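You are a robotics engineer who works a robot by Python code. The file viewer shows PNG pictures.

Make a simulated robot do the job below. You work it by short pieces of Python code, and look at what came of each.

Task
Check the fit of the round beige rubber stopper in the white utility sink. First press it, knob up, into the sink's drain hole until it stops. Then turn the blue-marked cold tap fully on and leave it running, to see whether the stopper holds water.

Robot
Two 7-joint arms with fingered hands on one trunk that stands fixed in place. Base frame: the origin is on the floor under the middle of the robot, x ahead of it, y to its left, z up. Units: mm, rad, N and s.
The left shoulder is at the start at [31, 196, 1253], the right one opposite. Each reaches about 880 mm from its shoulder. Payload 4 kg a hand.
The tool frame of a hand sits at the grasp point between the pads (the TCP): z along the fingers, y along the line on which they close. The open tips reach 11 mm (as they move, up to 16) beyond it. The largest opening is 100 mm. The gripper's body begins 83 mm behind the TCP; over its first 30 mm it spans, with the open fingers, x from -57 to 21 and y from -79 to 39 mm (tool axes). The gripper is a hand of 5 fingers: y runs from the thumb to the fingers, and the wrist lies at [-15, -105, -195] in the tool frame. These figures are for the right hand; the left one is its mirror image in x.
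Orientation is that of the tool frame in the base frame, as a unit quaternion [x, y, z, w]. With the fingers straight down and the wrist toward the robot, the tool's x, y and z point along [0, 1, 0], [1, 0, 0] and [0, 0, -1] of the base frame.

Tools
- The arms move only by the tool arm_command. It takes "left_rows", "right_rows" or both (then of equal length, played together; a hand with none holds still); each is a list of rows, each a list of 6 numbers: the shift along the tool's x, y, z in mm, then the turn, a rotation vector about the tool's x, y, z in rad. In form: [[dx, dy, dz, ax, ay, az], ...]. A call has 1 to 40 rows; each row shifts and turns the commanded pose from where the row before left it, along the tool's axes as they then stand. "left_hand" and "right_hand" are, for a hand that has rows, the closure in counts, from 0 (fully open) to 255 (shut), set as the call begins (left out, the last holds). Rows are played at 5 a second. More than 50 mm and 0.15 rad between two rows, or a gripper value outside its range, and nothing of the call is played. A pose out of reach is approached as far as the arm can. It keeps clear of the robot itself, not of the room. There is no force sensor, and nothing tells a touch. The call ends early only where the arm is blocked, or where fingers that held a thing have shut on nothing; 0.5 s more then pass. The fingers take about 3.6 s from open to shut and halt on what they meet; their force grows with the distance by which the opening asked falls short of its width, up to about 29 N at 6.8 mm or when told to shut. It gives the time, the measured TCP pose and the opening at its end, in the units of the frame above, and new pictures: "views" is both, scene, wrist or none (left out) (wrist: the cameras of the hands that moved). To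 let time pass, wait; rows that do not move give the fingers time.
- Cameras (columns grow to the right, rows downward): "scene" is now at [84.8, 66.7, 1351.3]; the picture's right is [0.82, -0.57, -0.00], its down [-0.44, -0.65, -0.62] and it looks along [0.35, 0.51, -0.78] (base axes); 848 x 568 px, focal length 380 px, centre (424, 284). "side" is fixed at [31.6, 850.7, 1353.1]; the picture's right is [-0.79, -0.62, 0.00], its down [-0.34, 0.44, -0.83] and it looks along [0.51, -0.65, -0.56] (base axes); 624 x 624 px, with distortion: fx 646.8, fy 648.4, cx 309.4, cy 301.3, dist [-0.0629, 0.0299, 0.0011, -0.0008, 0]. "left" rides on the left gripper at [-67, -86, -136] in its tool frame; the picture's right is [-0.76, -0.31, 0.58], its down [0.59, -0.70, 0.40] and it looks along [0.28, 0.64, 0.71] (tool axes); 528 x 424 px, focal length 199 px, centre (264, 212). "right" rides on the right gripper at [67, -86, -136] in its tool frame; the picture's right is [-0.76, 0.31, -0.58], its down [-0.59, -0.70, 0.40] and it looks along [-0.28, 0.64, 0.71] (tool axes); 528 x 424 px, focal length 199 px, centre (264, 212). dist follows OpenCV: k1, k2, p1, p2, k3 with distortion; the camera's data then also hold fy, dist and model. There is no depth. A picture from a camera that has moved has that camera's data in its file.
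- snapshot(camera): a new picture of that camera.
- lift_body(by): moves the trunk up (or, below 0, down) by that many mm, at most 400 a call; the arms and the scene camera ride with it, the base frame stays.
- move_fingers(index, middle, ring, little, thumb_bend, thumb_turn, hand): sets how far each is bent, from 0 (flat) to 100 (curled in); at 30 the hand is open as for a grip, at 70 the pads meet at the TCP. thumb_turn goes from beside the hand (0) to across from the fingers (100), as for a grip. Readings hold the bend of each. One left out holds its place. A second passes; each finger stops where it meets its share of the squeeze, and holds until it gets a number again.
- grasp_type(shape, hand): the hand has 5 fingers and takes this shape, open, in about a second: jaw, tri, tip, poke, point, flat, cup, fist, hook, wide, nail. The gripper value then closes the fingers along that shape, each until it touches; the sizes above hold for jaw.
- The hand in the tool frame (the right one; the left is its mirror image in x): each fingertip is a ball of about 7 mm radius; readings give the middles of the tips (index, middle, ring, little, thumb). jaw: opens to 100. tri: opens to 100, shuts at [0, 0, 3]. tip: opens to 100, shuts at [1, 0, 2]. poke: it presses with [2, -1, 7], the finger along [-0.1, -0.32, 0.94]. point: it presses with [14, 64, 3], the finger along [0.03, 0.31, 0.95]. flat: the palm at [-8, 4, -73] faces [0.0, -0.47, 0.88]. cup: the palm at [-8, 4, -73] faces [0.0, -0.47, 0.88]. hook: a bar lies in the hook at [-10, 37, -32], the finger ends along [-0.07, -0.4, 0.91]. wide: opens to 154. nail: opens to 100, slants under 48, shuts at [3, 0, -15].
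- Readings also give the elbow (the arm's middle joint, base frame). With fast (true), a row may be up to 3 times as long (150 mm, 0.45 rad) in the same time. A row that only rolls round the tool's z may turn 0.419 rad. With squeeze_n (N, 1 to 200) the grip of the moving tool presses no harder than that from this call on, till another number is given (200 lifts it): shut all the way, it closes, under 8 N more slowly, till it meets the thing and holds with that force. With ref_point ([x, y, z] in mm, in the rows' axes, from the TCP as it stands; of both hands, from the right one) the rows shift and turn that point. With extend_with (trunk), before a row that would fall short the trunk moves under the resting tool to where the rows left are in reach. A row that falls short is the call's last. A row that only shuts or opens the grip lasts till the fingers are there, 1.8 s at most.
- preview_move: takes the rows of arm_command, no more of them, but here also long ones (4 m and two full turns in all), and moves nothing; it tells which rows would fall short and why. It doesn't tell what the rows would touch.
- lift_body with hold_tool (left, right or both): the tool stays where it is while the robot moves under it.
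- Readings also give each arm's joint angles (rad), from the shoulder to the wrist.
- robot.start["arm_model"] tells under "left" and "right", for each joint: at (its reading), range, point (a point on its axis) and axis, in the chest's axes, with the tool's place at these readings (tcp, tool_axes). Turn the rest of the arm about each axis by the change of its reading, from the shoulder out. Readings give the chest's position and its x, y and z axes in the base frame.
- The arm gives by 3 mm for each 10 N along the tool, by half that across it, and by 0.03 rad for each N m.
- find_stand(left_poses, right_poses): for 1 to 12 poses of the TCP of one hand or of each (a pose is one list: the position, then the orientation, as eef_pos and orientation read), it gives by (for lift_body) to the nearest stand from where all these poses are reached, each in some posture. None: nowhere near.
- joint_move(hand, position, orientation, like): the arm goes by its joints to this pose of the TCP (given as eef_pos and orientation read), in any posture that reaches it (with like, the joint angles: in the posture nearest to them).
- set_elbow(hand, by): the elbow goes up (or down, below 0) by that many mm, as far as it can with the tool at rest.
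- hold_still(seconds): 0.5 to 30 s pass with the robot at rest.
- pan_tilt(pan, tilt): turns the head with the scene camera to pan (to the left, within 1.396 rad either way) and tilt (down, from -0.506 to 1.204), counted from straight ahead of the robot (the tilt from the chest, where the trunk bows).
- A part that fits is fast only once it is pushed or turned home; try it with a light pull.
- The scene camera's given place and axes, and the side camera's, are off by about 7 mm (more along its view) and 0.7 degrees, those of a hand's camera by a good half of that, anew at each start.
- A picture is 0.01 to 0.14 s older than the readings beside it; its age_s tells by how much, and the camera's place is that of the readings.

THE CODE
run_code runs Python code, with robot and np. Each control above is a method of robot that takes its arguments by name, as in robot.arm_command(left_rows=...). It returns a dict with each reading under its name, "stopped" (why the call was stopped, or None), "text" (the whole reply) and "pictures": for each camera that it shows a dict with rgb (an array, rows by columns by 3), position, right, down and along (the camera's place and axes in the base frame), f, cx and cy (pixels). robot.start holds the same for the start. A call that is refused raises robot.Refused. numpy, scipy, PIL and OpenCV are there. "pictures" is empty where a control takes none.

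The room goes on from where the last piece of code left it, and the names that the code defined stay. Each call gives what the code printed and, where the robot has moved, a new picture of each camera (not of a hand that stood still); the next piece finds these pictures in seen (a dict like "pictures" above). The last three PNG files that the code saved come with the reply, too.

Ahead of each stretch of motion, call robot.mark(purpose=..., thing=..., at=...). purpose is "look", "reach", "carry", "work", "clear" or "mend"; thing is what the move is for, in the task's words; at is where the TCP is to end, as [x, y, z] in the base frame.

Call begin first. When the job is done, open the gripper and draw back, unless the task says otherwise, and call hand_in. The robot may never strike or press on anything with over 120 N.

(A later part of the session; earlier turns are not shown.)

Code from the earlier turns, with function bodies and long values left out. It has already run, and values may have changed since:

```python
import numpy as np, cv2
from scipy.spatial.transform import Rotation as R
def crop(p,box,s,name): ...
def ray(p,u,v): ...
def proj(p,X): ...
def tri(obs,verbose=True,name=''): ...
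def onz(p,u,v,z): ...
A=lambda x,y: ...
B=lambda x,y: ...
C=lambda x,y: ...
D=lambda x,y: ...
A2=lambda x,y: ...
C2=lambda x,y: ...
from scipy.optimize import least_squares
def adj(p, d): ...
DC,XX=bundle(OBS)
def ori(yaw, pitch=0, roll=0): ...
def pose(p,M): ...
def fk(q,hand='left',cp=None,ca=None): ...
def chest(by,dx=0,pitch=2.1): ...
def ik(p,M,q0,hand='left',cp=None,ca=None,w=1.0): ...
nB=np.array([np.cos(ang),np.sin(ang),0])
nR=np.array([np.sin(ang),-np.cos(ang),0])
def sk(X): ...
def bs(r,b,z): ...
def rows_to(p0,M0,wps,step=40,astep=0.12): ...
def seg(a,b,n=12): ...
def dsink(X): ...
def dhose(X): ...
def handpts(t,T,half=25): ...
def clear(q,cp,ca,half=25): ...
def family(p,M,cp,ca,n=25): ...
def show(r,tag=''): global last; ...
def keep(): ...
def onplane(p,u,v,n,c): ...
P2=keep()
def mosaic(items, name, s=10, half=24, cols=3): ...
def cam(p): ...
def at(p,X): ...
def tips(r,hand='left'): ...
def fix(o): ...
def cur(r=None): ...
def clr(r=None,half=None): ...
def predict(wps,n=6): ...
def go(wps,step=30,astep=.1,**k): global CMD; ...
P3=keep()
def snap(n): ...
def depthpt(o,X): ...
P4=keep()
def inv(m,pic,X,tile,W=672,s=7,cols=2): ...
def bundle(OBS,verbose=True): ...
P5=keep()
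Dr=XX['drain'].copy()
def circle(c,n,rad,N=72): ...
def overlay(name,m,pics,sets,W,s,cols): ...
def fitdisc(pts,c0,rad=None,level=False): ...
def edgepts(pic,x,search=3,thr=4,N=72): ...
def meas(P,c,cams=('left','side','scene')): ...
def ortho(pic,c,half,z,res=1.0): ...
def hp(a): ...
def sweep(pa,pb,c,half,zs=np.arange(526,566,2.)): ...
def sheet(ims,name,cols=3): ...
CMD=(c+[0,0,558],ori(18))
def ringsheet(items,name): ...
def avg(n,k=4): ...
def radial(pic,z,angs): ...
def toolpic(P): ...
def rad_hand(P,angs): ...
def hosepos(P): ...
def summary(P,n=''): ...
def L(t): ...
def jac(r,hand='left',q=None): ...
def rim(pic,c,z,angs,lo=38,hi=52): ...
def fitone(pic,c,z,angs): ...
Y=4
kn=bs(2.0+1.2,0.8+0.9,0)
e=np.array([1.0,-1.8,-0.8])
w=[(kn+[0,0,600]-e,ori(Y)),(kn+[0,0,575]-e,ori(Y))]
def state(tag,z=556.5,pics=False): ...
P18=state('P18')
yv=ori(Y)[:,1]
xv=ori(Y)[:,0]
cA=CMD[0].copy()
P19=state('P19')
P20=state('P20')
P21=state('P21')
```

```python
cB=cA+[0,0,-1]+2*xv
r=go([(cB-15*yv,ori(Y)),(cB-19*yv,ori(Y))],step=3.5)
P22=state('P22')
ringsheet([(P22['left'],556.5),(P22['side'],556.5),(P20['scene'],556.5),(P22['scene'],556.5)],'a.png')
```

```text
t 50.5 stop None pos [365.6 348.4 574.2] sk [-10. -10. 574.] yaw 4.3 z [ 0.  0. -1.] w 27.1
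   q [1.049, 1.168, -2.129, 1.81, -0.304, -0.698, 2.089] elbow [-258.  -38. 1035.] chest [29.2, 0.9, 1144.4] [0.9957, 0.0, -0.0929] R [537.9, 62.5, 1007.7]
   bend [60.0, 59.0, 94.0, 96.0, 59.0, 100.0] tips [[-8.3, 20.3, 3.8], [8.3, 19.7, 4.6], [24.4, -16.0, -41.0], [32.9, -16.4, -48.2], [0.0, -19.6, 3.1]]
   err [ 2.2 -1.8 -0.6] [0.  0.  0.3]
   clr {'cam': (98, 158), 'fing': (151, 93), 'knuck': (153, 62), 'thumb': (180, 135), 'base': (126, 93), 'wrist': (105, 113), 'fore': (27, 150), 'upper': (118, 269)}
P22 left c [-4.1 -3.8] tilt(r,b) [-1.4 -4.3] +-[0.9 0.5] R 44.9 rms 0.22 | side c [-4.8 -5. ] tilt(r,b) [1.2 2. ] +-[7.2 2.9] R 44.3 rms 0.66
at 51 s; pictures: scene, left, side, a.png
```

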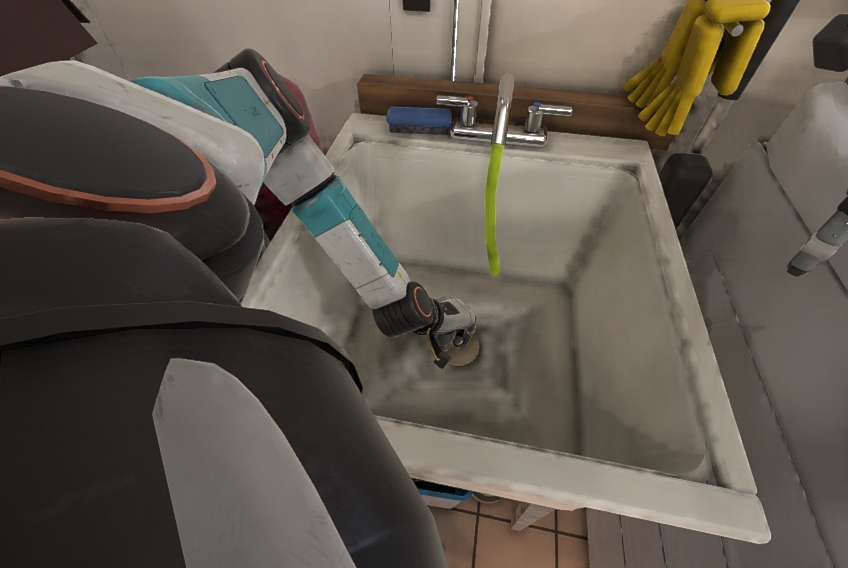

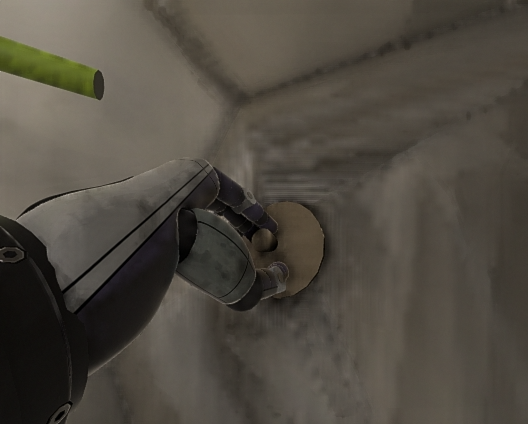

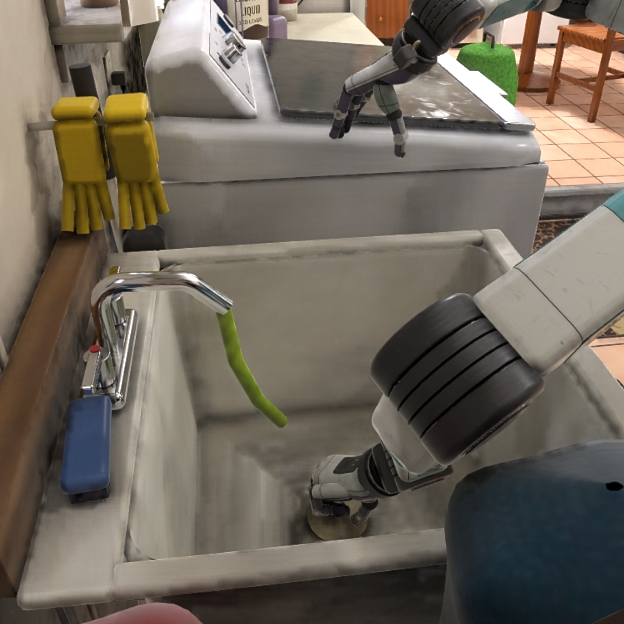

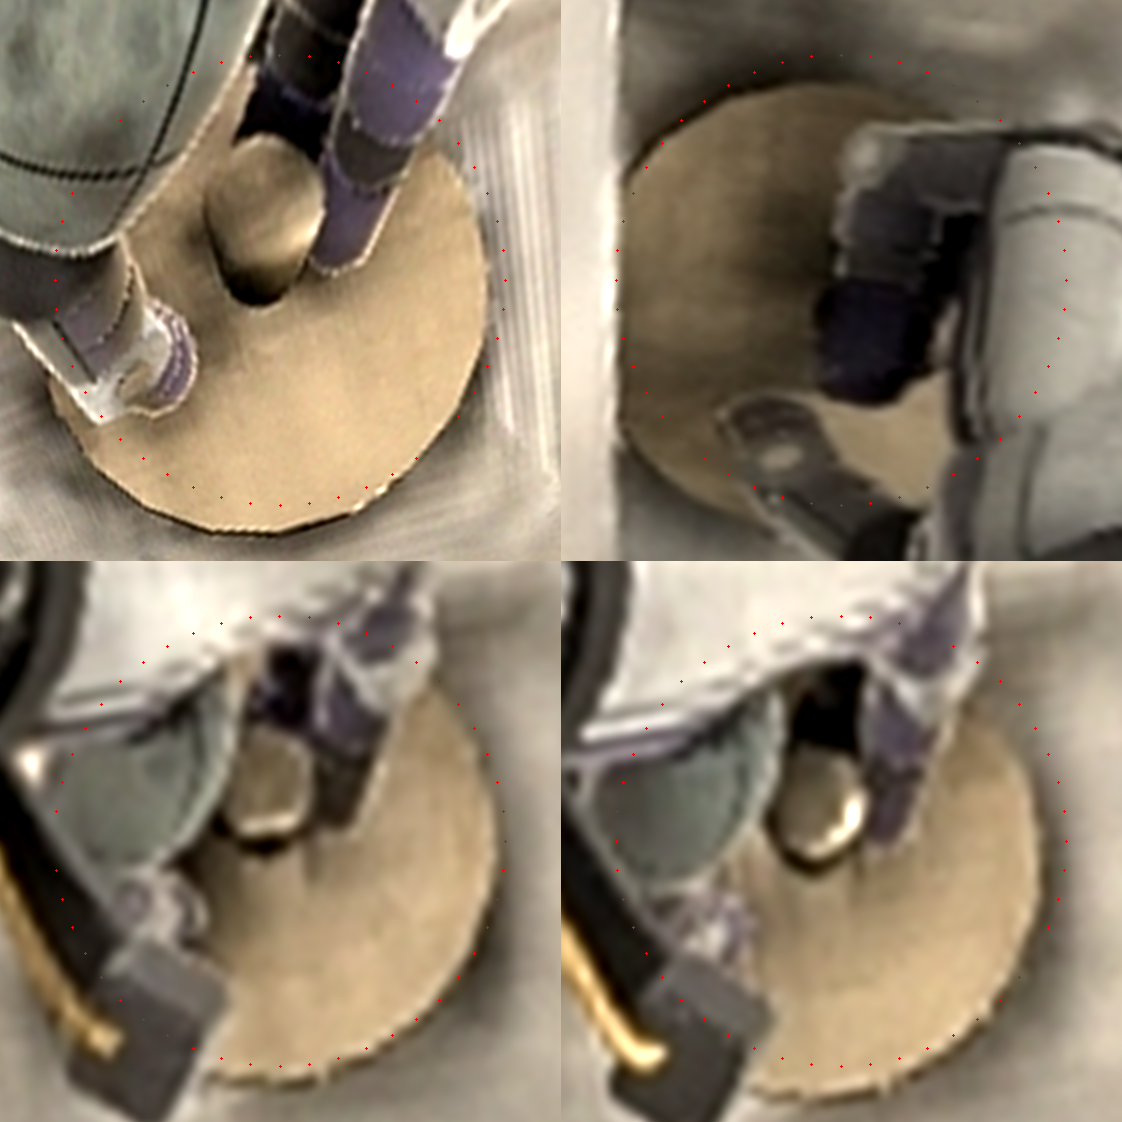

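```python
cC=cB-1.0*xv
r=go([(cC-8*yv,ori(Y)),(cC-5*yv,ori(Y)),(cC-2*yv,ori(Y))],step=5.5)
P23=state('P23')
r=go([(cC-6.5*yv,ori(Y))],step=5)
P24=state('P24')
ringsheet([(P23['left'],556.5),(P23['side'],556.5),(P24['left'],556.5),(P24['side'],556.5)],'a.png')
ringsheet([(P23['scene'],556.5),(P24['scene'],556.5)],'b.png')
```

```text
t 51.8 stop None pos [380.8 348.3 573.4] sk [  1.   0. 573.] yaw 4.5 z [-0.003 -0.    -1.   ] w 26.8
   q [1.066, 1.147, -2.119, 1.775, -0.26, -0.672, 2.065] elbow [-251.  -36. 1033.] chest [29.2, 0.9, 1144.4] [0.9957, 0.0, -0.0928] R [537.9, 62.5, 1007.8]
   bend [60.0, 59.0, 94.0, 96.0, 59.0, 100.0] tips [[-8.3, 20.3, 3.8], [8.3, 19.7, 4.6], [24.4, -16.0, -41.0], [32.9, -16.4, -48.2], [-0.4, -21.4, 3.4]]
   err [ 0.4 -2.1 -1.4] [-0.01  0.16  0.46]
   clr {'cam': (110, 143), 'fing': (139, 86), 'knuck': (141, 52), 'thumb': (191, 120), 'base': (137, 77), 'wrist': (116, 97), 'fore': (34, 134), 'upper': (117, 261)}
P23 left c [-4.7 -6.3] tilt(r,b) [-2.8  2.1] +-[1.1 0.7] R 43.5 rms 0.30 | side c [-5.1 -4.9] tilt(r,b) [5.5 4.9] +-[1.2 0.5] R 44.9 rms 0.23
 t 52.4 stop None pos [377.1 347.8 573.3] sk [ -1.  -3. 573.] yaw 4.3 z [-0.001 -0.001 -1.   ] w 27.3
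   q [1.059, 1.15, -2.117, 1.784, -0.269, -0.681, 2.066] elbow [-254.  -35. 1035.] chest [29.2, 1.0, 1144.4] [0.9957, 0.0, -0.0928] R [537.9, 62.6, 1007.8]
   bend [60.0, 59.0, 94.0, 96.0, 59.0, 100.0] tips [[-8.3, 20.3, 3.8], [8.3, 19.7, 4.6], [24.4, -16.0, -41.0], [32.9, -16.4, -48.2], [-0.4, -21.4, 3.4]]
   err [ 1.2 -2.3 -1.5] [-0.08  0.08  0.3 ]
   clr {'cam': (106, 147), 'fing': (142, 87), 'knuck': (144, 55), 'thumb': (190, 124), 'base': (135, 81), 'wrist': (114, 100), 'fore': (33, 138), 'upper': (116, 263)}
P24 left c [-3.9 -3.5] tilt(r,b) [ 0.  -5.3] +-[1.  0.6] R 45.5 rms 0.23 | side c [-5.7 -5.1] tilt(r,b) [1.8 0.3] +-[1.6 0.5] R 44.0 rms 0.26
at 53 s; pictures: scene, left, side, a.png, b.png
```

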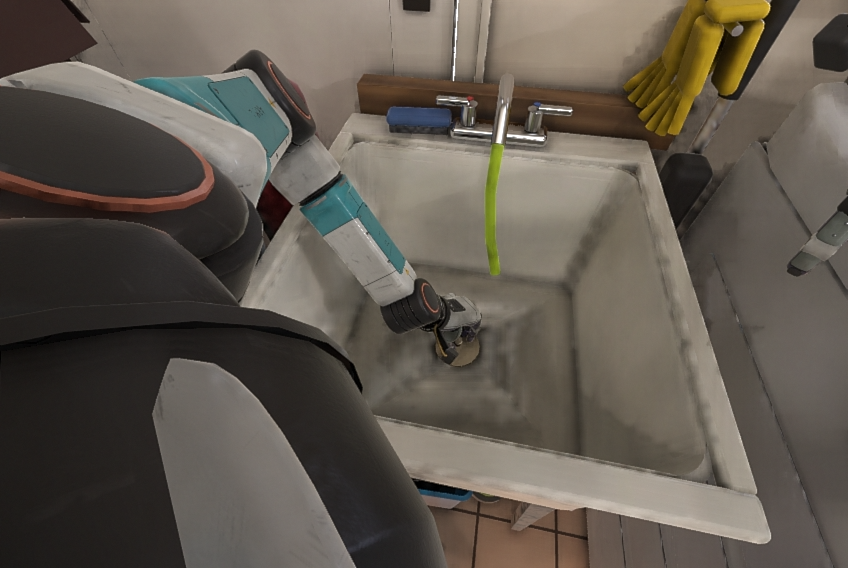

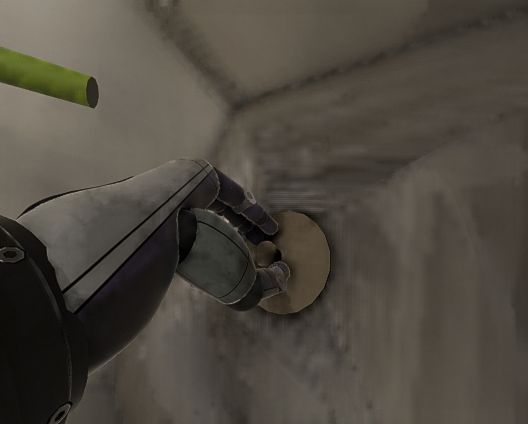

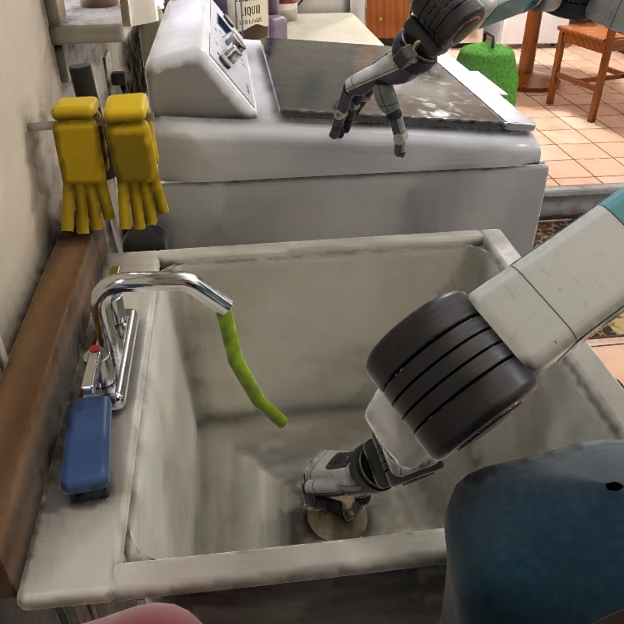

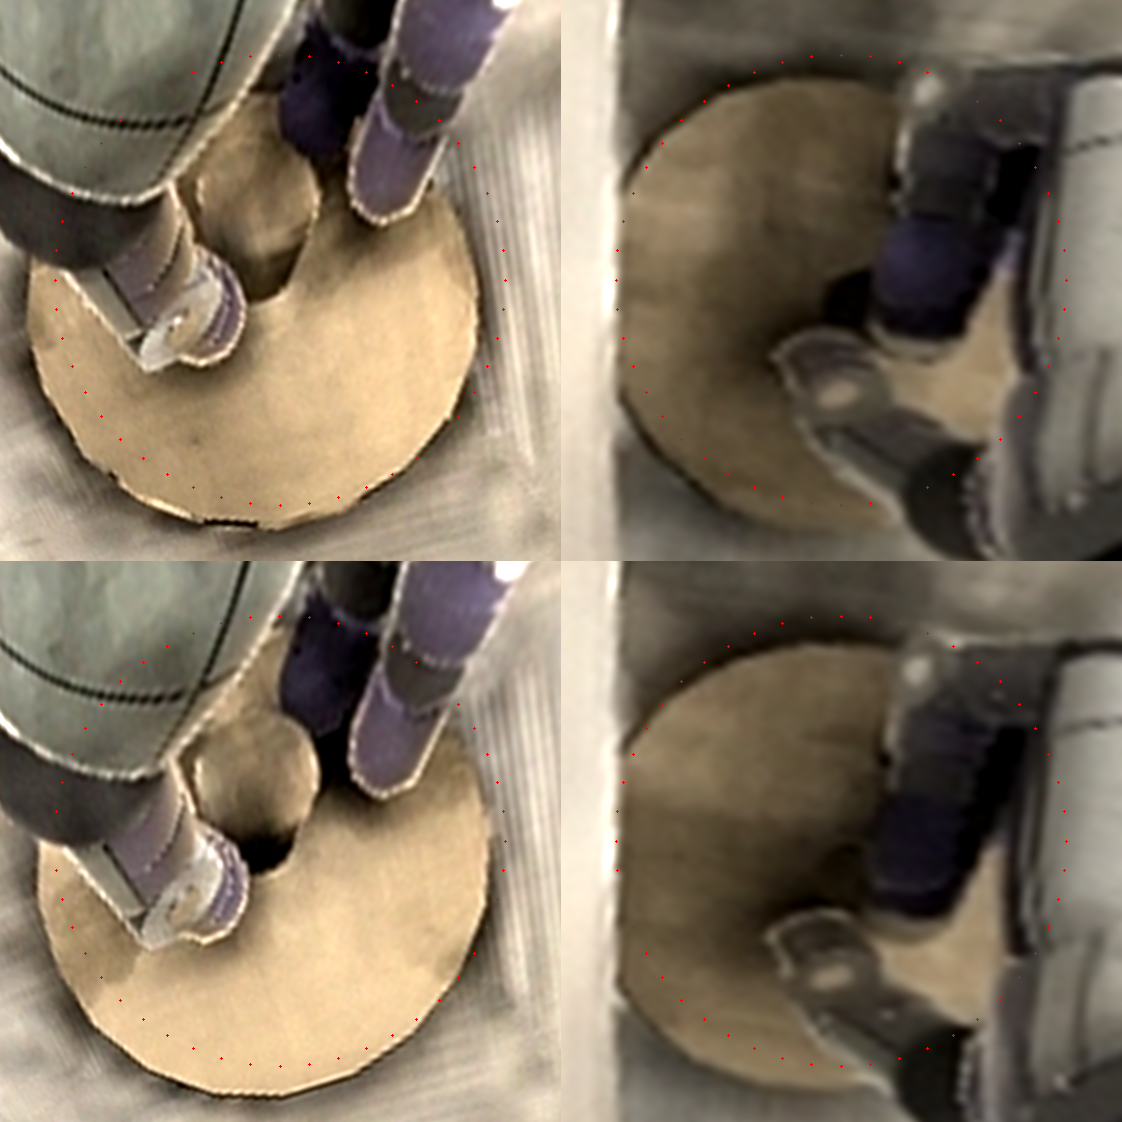

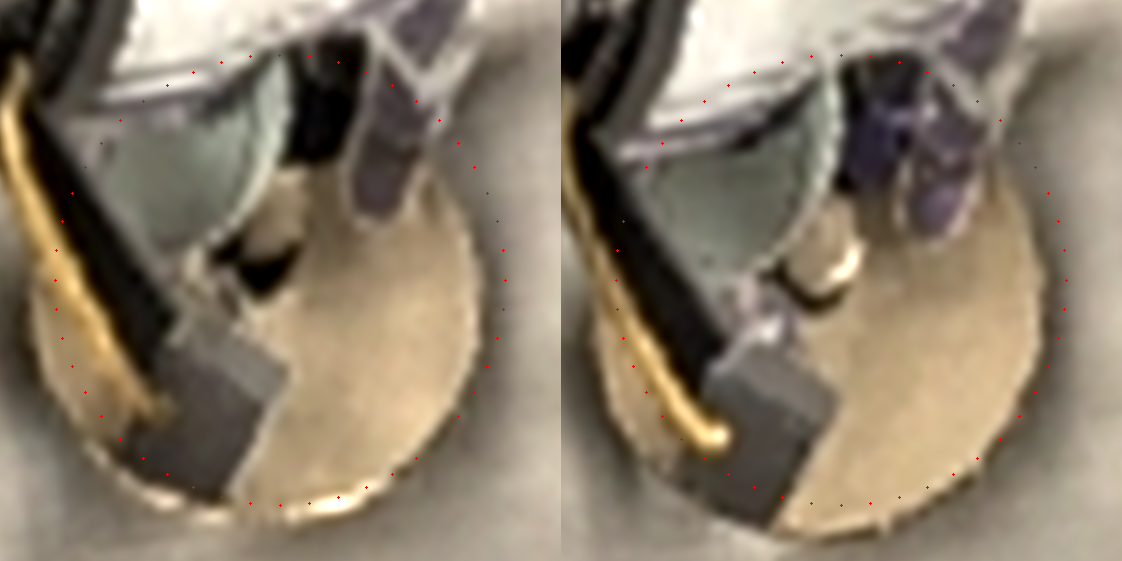

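```python
r=go([(CMD[0]-4.5*yv+0.8*xv+[0,0,0.3],ori(Y))],step=5,left_hand=255,squeeze_n=20)
r=robot.arm_command(left_rows=[[0]*6]*4); show(r)
cG=CMD[0].copy()
if r['left_grip_width']<14:
    r=go([(cG+[0,0,9],ori(Y)),(cG+4.8*nR+4.8*nB+[0,0,20],ori(Y))],step=13)
def hoseshift(pic):
    # sideways (r) offset of the hose's lower end as this picture's pose puts it
    a=ortho(pic,XX['hose']+12*nB,24,XX['hose'][2],.2); g=a[...,1]-a[...,2]; g=np.clip(g-np.percentile(g,20)-15,0,None)[20:130]
    g=g/ g.max(1,keepdims=True); g=np.clip(g*2,0,1)
    return ((g*np.arange(g.shape[1])).sum()/g.sum()-120)*.2
def circfit(X,c,R0=None):
    Y=np.c_[(X-c)@nR,(X-c)@nB]
    f=lambda x: np.r_[np.linalg.norm(Y-x[:2],axis=1)-x[2],0 if R0 is None else 20*(x[2]-R0)]
    return least_squares(f,[0,0,R0 or 30.],loss='soft_l1',f_scale=.3).x
def darkc(pic):
    a=ortho(pic,Dr,30,Dr[2],.2).mean(2); w=np.clip((np.percentile(a,70)*.75-a),0,None); g=(np.arange(a.shape[0])-150)*.2
    return np.array([(w*g[None]).sum()/w.sum(),-(w*g[:,None]).sum()/w.sum()])
for n,P in dict(P2=P2,P3=P3,P4=P4,P5=P5).items(): print(n,'drain scene',darkc(P['scene']).round(2),'hose',round(hoseshift(P['scene']),2),'side',darkc(P['side']).round(2))
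P25=state('P25',577)
ringsheet([(P25['left'],577),(P25['side'],577),(P25['scene'],577)],'a.png')
```

```text
t 53.2 stop None pos [371.2 348.7 574.1] sk [ -6.  -6. 574.] yaw 4.3 z [-0.003 -0.    -1.   ] w 16.9
   q [1.052, 1.159, -2.115, 1.792, -0.279, -0.686, 2.07] elbow [-255.  -38. 1038.] chest [29.3, 0.9, 1144.4] [0.9957, 0.0, -0.0929] R [538.0, 62.5, 1007.7]
   bend [63.0, 65.0, 94.0, 96.0, 63.0, 100.0] tips [[-8.0, 16.4, 3.6], [9.1, 13.6, 3.6], [24.4, -16.0, -41.0], [32.9, -16.4, -48.2], [-0.4, -16.4, 2.7]]
   err [-0.2 -1.9 -1. ] [-0.01  0.16  0.3 ]
   clr {'cam': (104, 150), 'fing': (148, 92), 'knuck': (146, 56), 'thumb': (186, 127), 'base': (132, 84), 'wrist': (111, 104), 'fore': (30, 141), 'upper': (117, 266)}
 t 54.6 stop None pos [371.  348.4 573.9] sk [ -6.  -7. 574.] yaw 4.3 z [-0.001 -0.001 -1.   ] w 12.2
   q [1.052, 1.157, -2.115, 1.792, -0.278, -0.684, 2.07] elbow [-254.  -37. 1036.] chest [29.2, 1.0, 1144.4] [0.9957, 0.0, -0.0929] R [537.9, 62.6, 1007.8]
   bend [67.0, 68.0, 96.0, 99.0, 65.0, 100.0] tips [[-9.0, 12.3, 3.0], [9.2, 9.7, 4.2], [23.9, -18.3, -45.1], [31.3, -18.0, -53.4], [-0.9, -11.9, 1.8]]
 t 55.5 stop None pos [377.9 347.4 593.7] sk [ -1.  -2. 594.] yaw 4.3 z [-0.001 -0.001 -1.   ] w 11.9
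   q [1.14, 1.187, -2.162, 1.85, -0.222, -0.693, 2.023] elbow [-259.  -35. 1052.] chest [28.5, 1.0, 1143.1] [0.9957, 0.0, -0.0929] R [537.8, 62.5, 1007.7]
   bend [68.0, 68.0, 100.0, 100.0, 65.0, 100.0] tips [[-7.6, 10.2, 2.9], [7.9, 10.3, 4.7], [23.4, -19.9, -53.1], [32.5, -17.5, -62.5], [-0.9, -11.9, 1.8]]
   err [-0.3 -3.3 -1.4] [-0.08  0.08  0.3 ]
   clr {'cam': (109, 146), 'fing': (148, 74), 'knuck': (144, 40), 'thumb': (193, 110), 'base': (138, 79), 'wrist': (117, 101), 'fore': (41, 140), 'upper': (130, 272)}
P2 drain scene [-0.23 -0.47] hose -2.83 side [ 0.9  -0.26]
P3 drain scene [ 0.13 -0.78] hose -2.51 side [ 0.89 -0.15]
P4 drain scene [ 0.16 -0.64] hose -2.41 side [1.23 0.13]
P5 drain scene [ 0.15 -0.57] hose -2.99 side [1.28 0.47]
P25 left c [ 2.1 -1.8] tilt(r,b) [-2.6  1.1] +-[0.9 0.5] R 44.5 rms 0.25 | side c [ 4.5 -2.2] tilt(r,b) [-3.4 -0.6] +-[4.5 1.3] R 45.7 rms 0.41
at 55 s; pictures: scene, left, side, a.png
```

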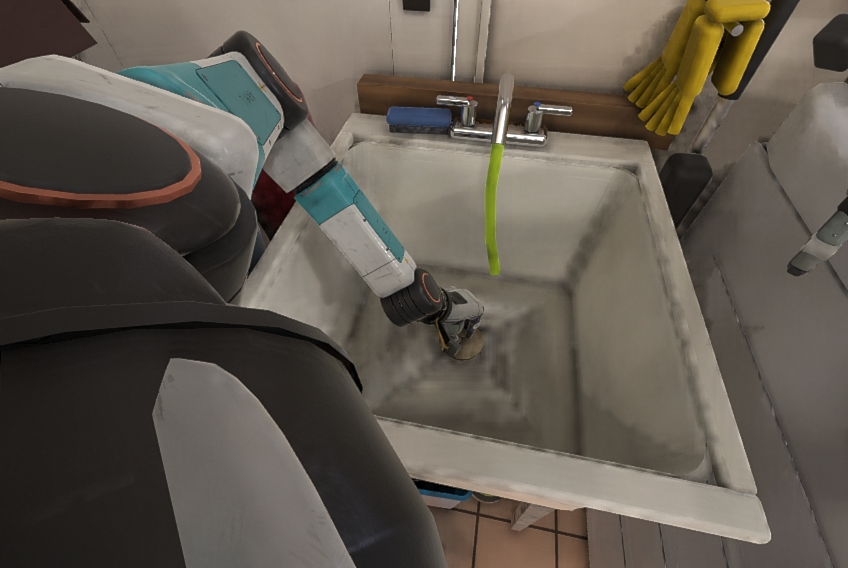

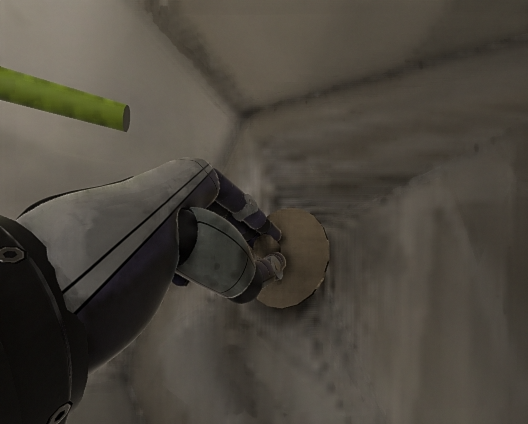

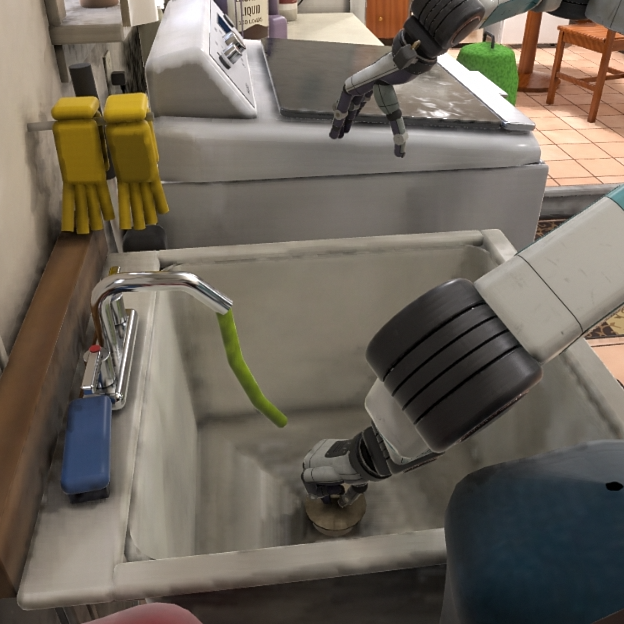

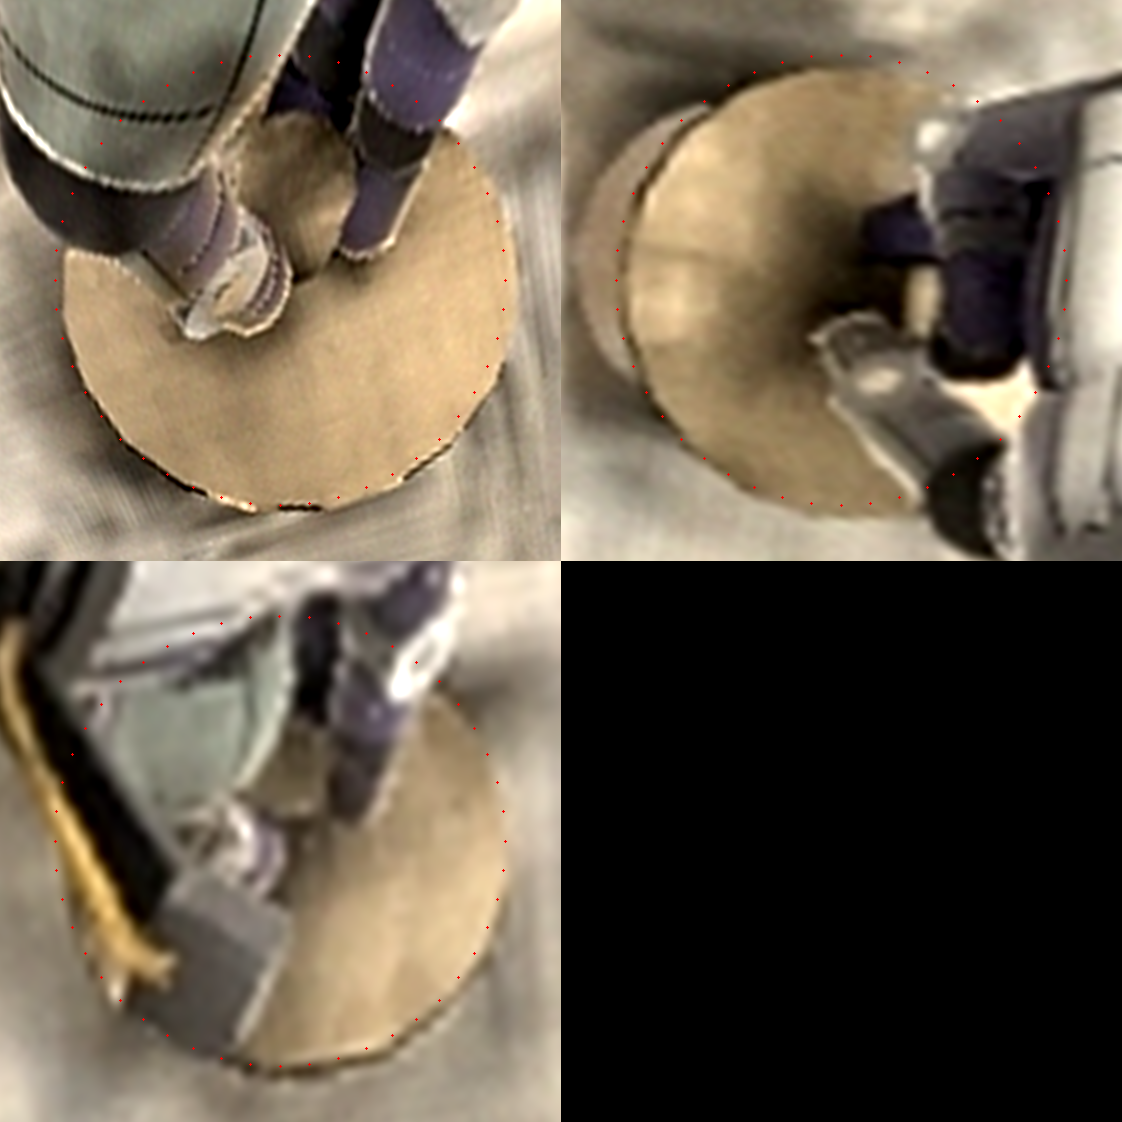

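```python
nt=np.radians(-2.0)*nR+np.radians(1.2)*nB+[0,0,1]
Mc=R.from_rotvec(np.cross(nt,[0,0,1])).as_matrix()@ori(Y)
cH=CMD[0]-0.5*nR+1.6*nB; cH[2]=577.5
r=go([(cH,Mc)],step=7)
def centre(tag,z):
    P={n:snap(n) for n in ('left','side','scene')}
    s_=circfit(rim(P['side'],Dr,z,np.r_[np.arange(70,125,4),np.arange(240,285,4)]),Dr)
    c_=circfit(rim(P['scene'],Dr,z,np.arange(-125,36,4)),Dr,45.0)
    l_=circfit(rim(P['left'],Dr,z,np.arange(-180,36,4)),Dr)
    print(tag,'side',s_.round(1),'scene',c_.round(1),'hose',round(hoseshift(P['scene'])+2.65,2),'left',l_.round(1),fitone(P['left'],Dr,z,np.arange(-180,36,4)))
    ringsheet([(P['left'],z),(P['side'],z),(P['scene'],z)],'a.png')
    return P
P26=centre('P26',559)
```

```text
t 56.5 stop None pos [379.2 350.  576.8] sk [ -1.   0. 577.] yaw 4.5 z [-0.011  0.041 -0.999] w 11.8
   q [1.101, 1.138, -2.155, 1.796, -0.225, -0.721, 2.028] elbow [-247.  -34. 1040.] chest [28.5, 1.1, 1143.1] [0.9957, 0.0, -0.093] R [537.9, 62.6, 1007.8]
   bend [68.0, 69.0, 100.0, 100.0, 65.0, 100.0] tips [[-7.6, 10.2, 2.9], [11.1, 8.6, 4.1], [23.1, -18.7, -55.0], [31.6, -17.2, -62.3], [-0.1, -12.5, 2.6]]
   err [ 0.3 -2.1 -0.7] [0.07 0.05 0.46]
   clr {'cam': (106, 146), 'fing': (146, 87), 'knuck': (143, 52), 'thumb': (193, 121), 'base': (140, 77), 'wrist': (120, 97), 'fore': (39, 135), 'upper': (118, 258)}
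P26 side [-1.4  1.4 44.5] scene [-2.5  2.1 45. ] hose 0.7 left [-2.5  2.2 45.1] c [-2.5  2.8] tilt(r,b) [2. 0.] +-[0.2 0.2] R 45.6 rms 0.13
at 57 s; pictures: scene, left, side, a.png
```

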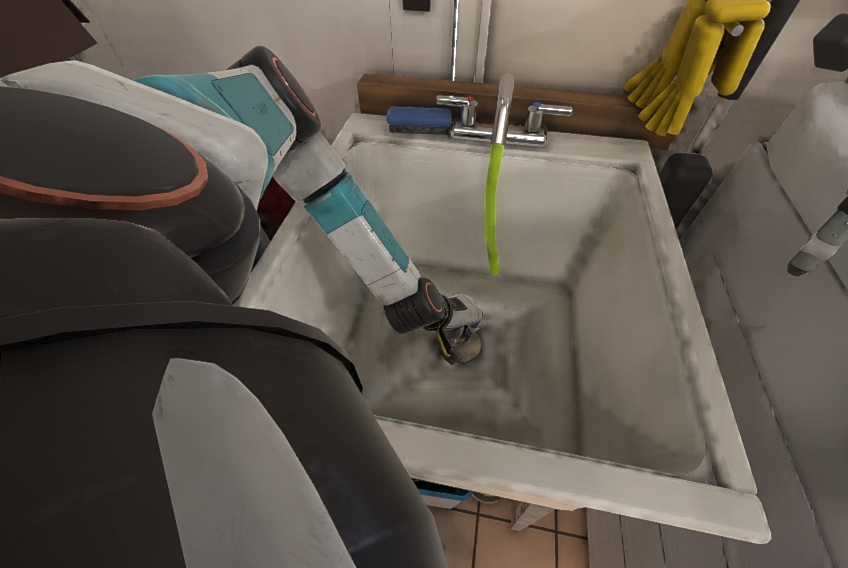

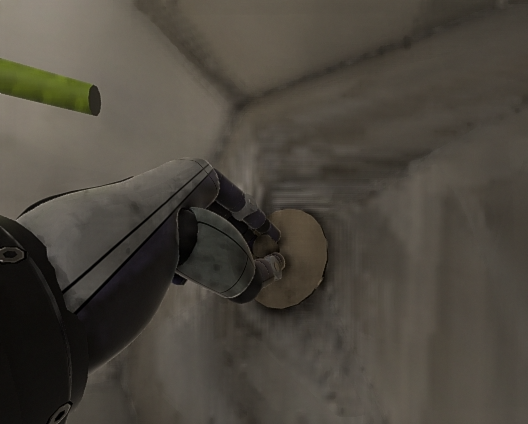

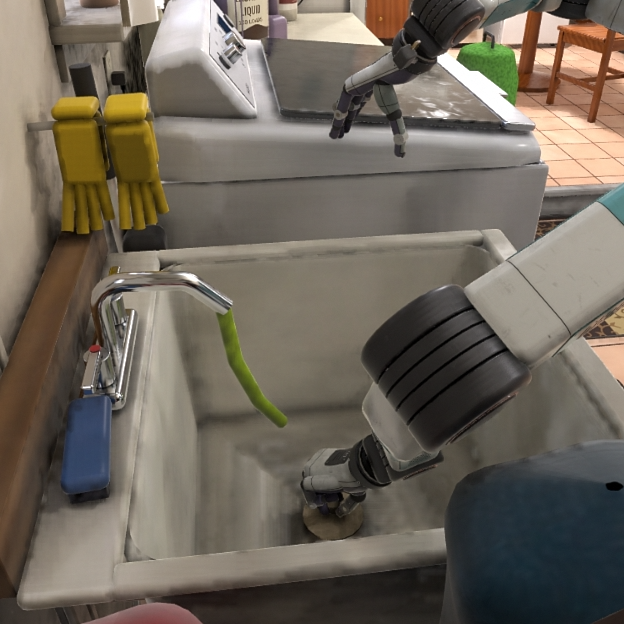

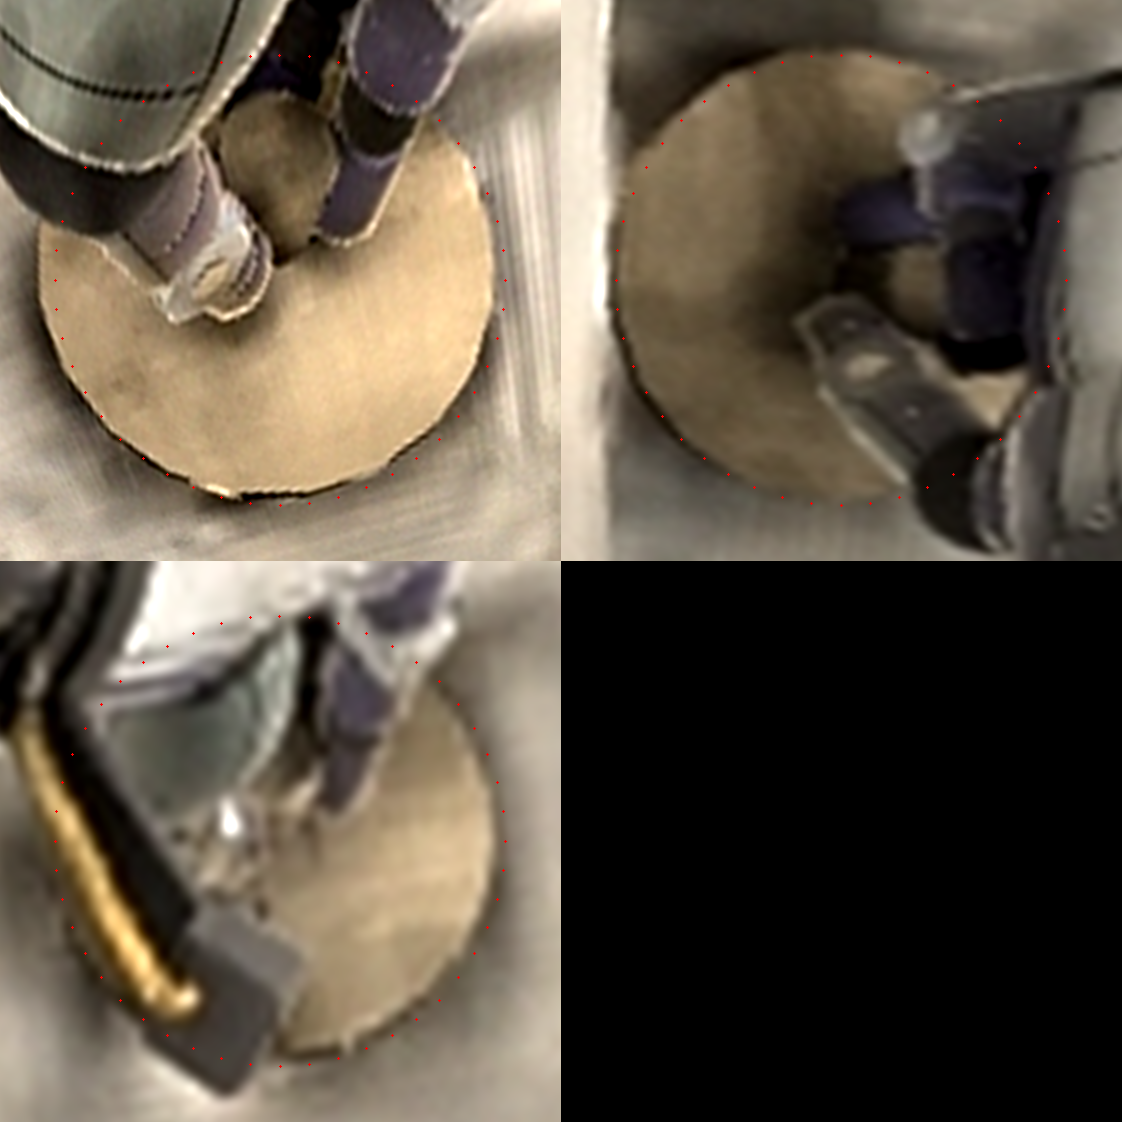

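```python
cH=cH+1.9*nR-1.1*nB+[0,0,-1]
r=go([(cH,ori(Y))],step=7)
P27=centre('P27',558.5)
```

```text
t 57.2 stop None pos [379.8 347.5 575.2] sk [  1.  -1. 575.] yaw 4.3 z [-0.001 -0.001 -1.   ] w 11.8
   q [1.082, 1.148, -2.136, 1.782, -0.264, -0.674, 2.072] elbow [-251.  -35. 1040.] chest [28.6, 1.0, 1143.1] [0.9957, 0.0, -0.093] R [537.9, 62.5, 1007.8]
   bend [68.0, 69.0, 100.0, 100.0, 65.0, 100.0] tips [[-7.6, 10.2, 2.9], [10.5, 9.3, 2.8], [23.1, -18.7, -55.0], [31.6, -17.2, -62.3], [-0.1, -12.5, 2.6]]
   err [ 0.3 -2.5 -1.3] [-0.08  0.08  0.3 ]
   clr {'cam': (109, 144), 'fing': (146, 89), 'knuck': (142, 52), 'thumb': (191, 121), 'base': (136, 78), 'wrist': (115, 97), 'fore': (34, 135), 'upper': (117, 261)}
P27 side [ 0.6 -0.3 44.8] scene [ 0.5  0.9 45. ] hose 0.74 left [ 1.3  2.3 45.3] c [1.3 2.1] tilt(r,b) [-0.1  1.4] +-[0.2 0.3] R 45.4 rms 0.15
at 57 s; pictures: scene, side, a.png
```

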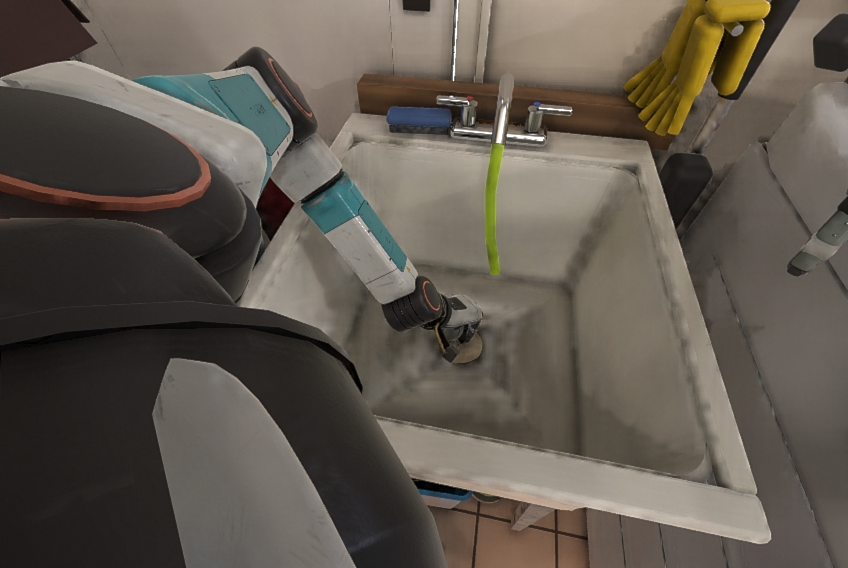

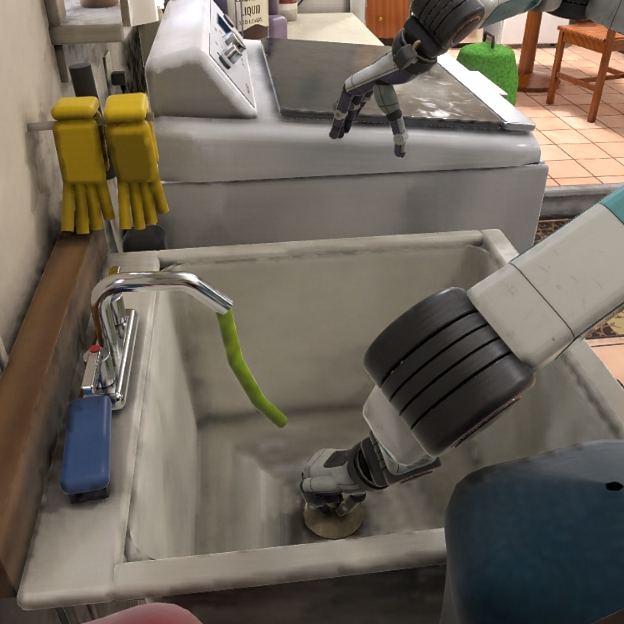

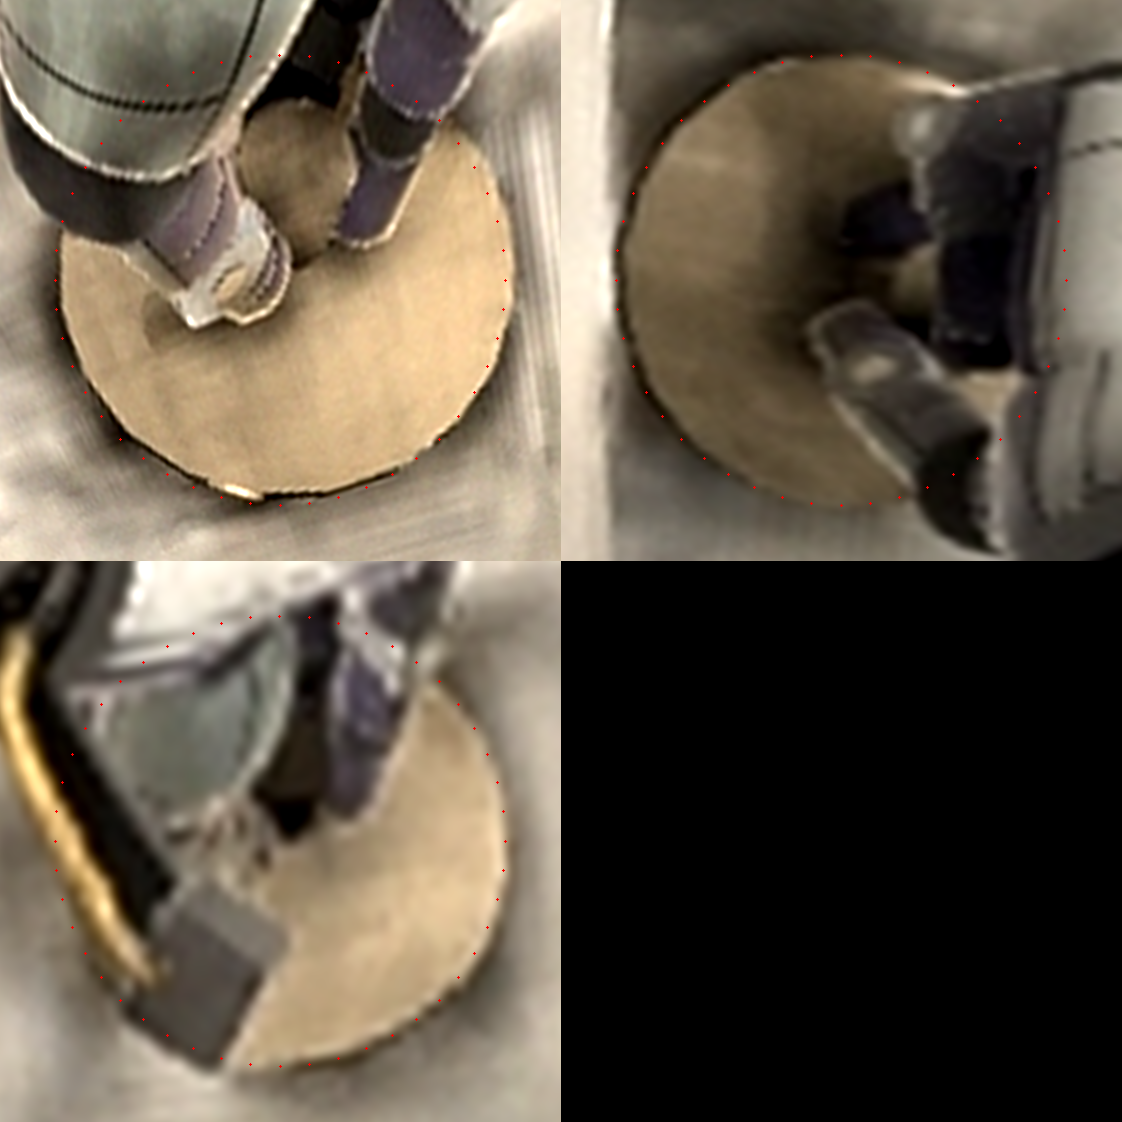

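```python
robot.mark(purpose='work',thing='rubber stopper',at=[380.0,348.0,571.0])
def zc(z): return np.array([cH[0],cH[1],z])
rows=rows_to(*CMD,[(zc(554),ori(Y))],2.5)+[[0]*6]*3
r=robot.arm_command(left_rows=rows); CMD=(zc(554),ori(Y)); show(r); print(cur()[0]-CMD[0])
P28=centre('P28',556.5)
```

```text
t 59.7 stop None pos [382.4 350.  572. ] sk [  1.   3. 572.] yaw 4.5 z [ 0.008  0.003 -1.   ] w 12.3
   q [1.061, 1.134, -2.117, 1.752, -0.274, -0.67, 2.084] elbow [-249.  -35. 1032.] chest [25.7, -1.6, 1142.8] [0.9959, 0.0002, -0.0902] R [535.2, 61.8, 1008.4]
   bend [70.0, 70.0, 100.0, 100.0, 65.0, 100.0] tips [[-8.1, 8.1, 2.0], [7.1, 7.7, 1.4], [23.1, -18.7, -55.0], [31.6, -17.2, -62.3], [-0.1, -13.7, 0.8]]
[ 2.88979674 -0.02587844 18.        ]
P28 side [ 1.1 -0.1 44.9] scene [ 1.5  0.8 45. ] hose 0.55 left [ 1.5  1.  45.3] c [1.4 0.3] tilt(r,b) [-2.   1.6] +-[0.4 0.4] R 45.0 rms 0.24
at 60 s; pictures: scene, left, side, a.png
```

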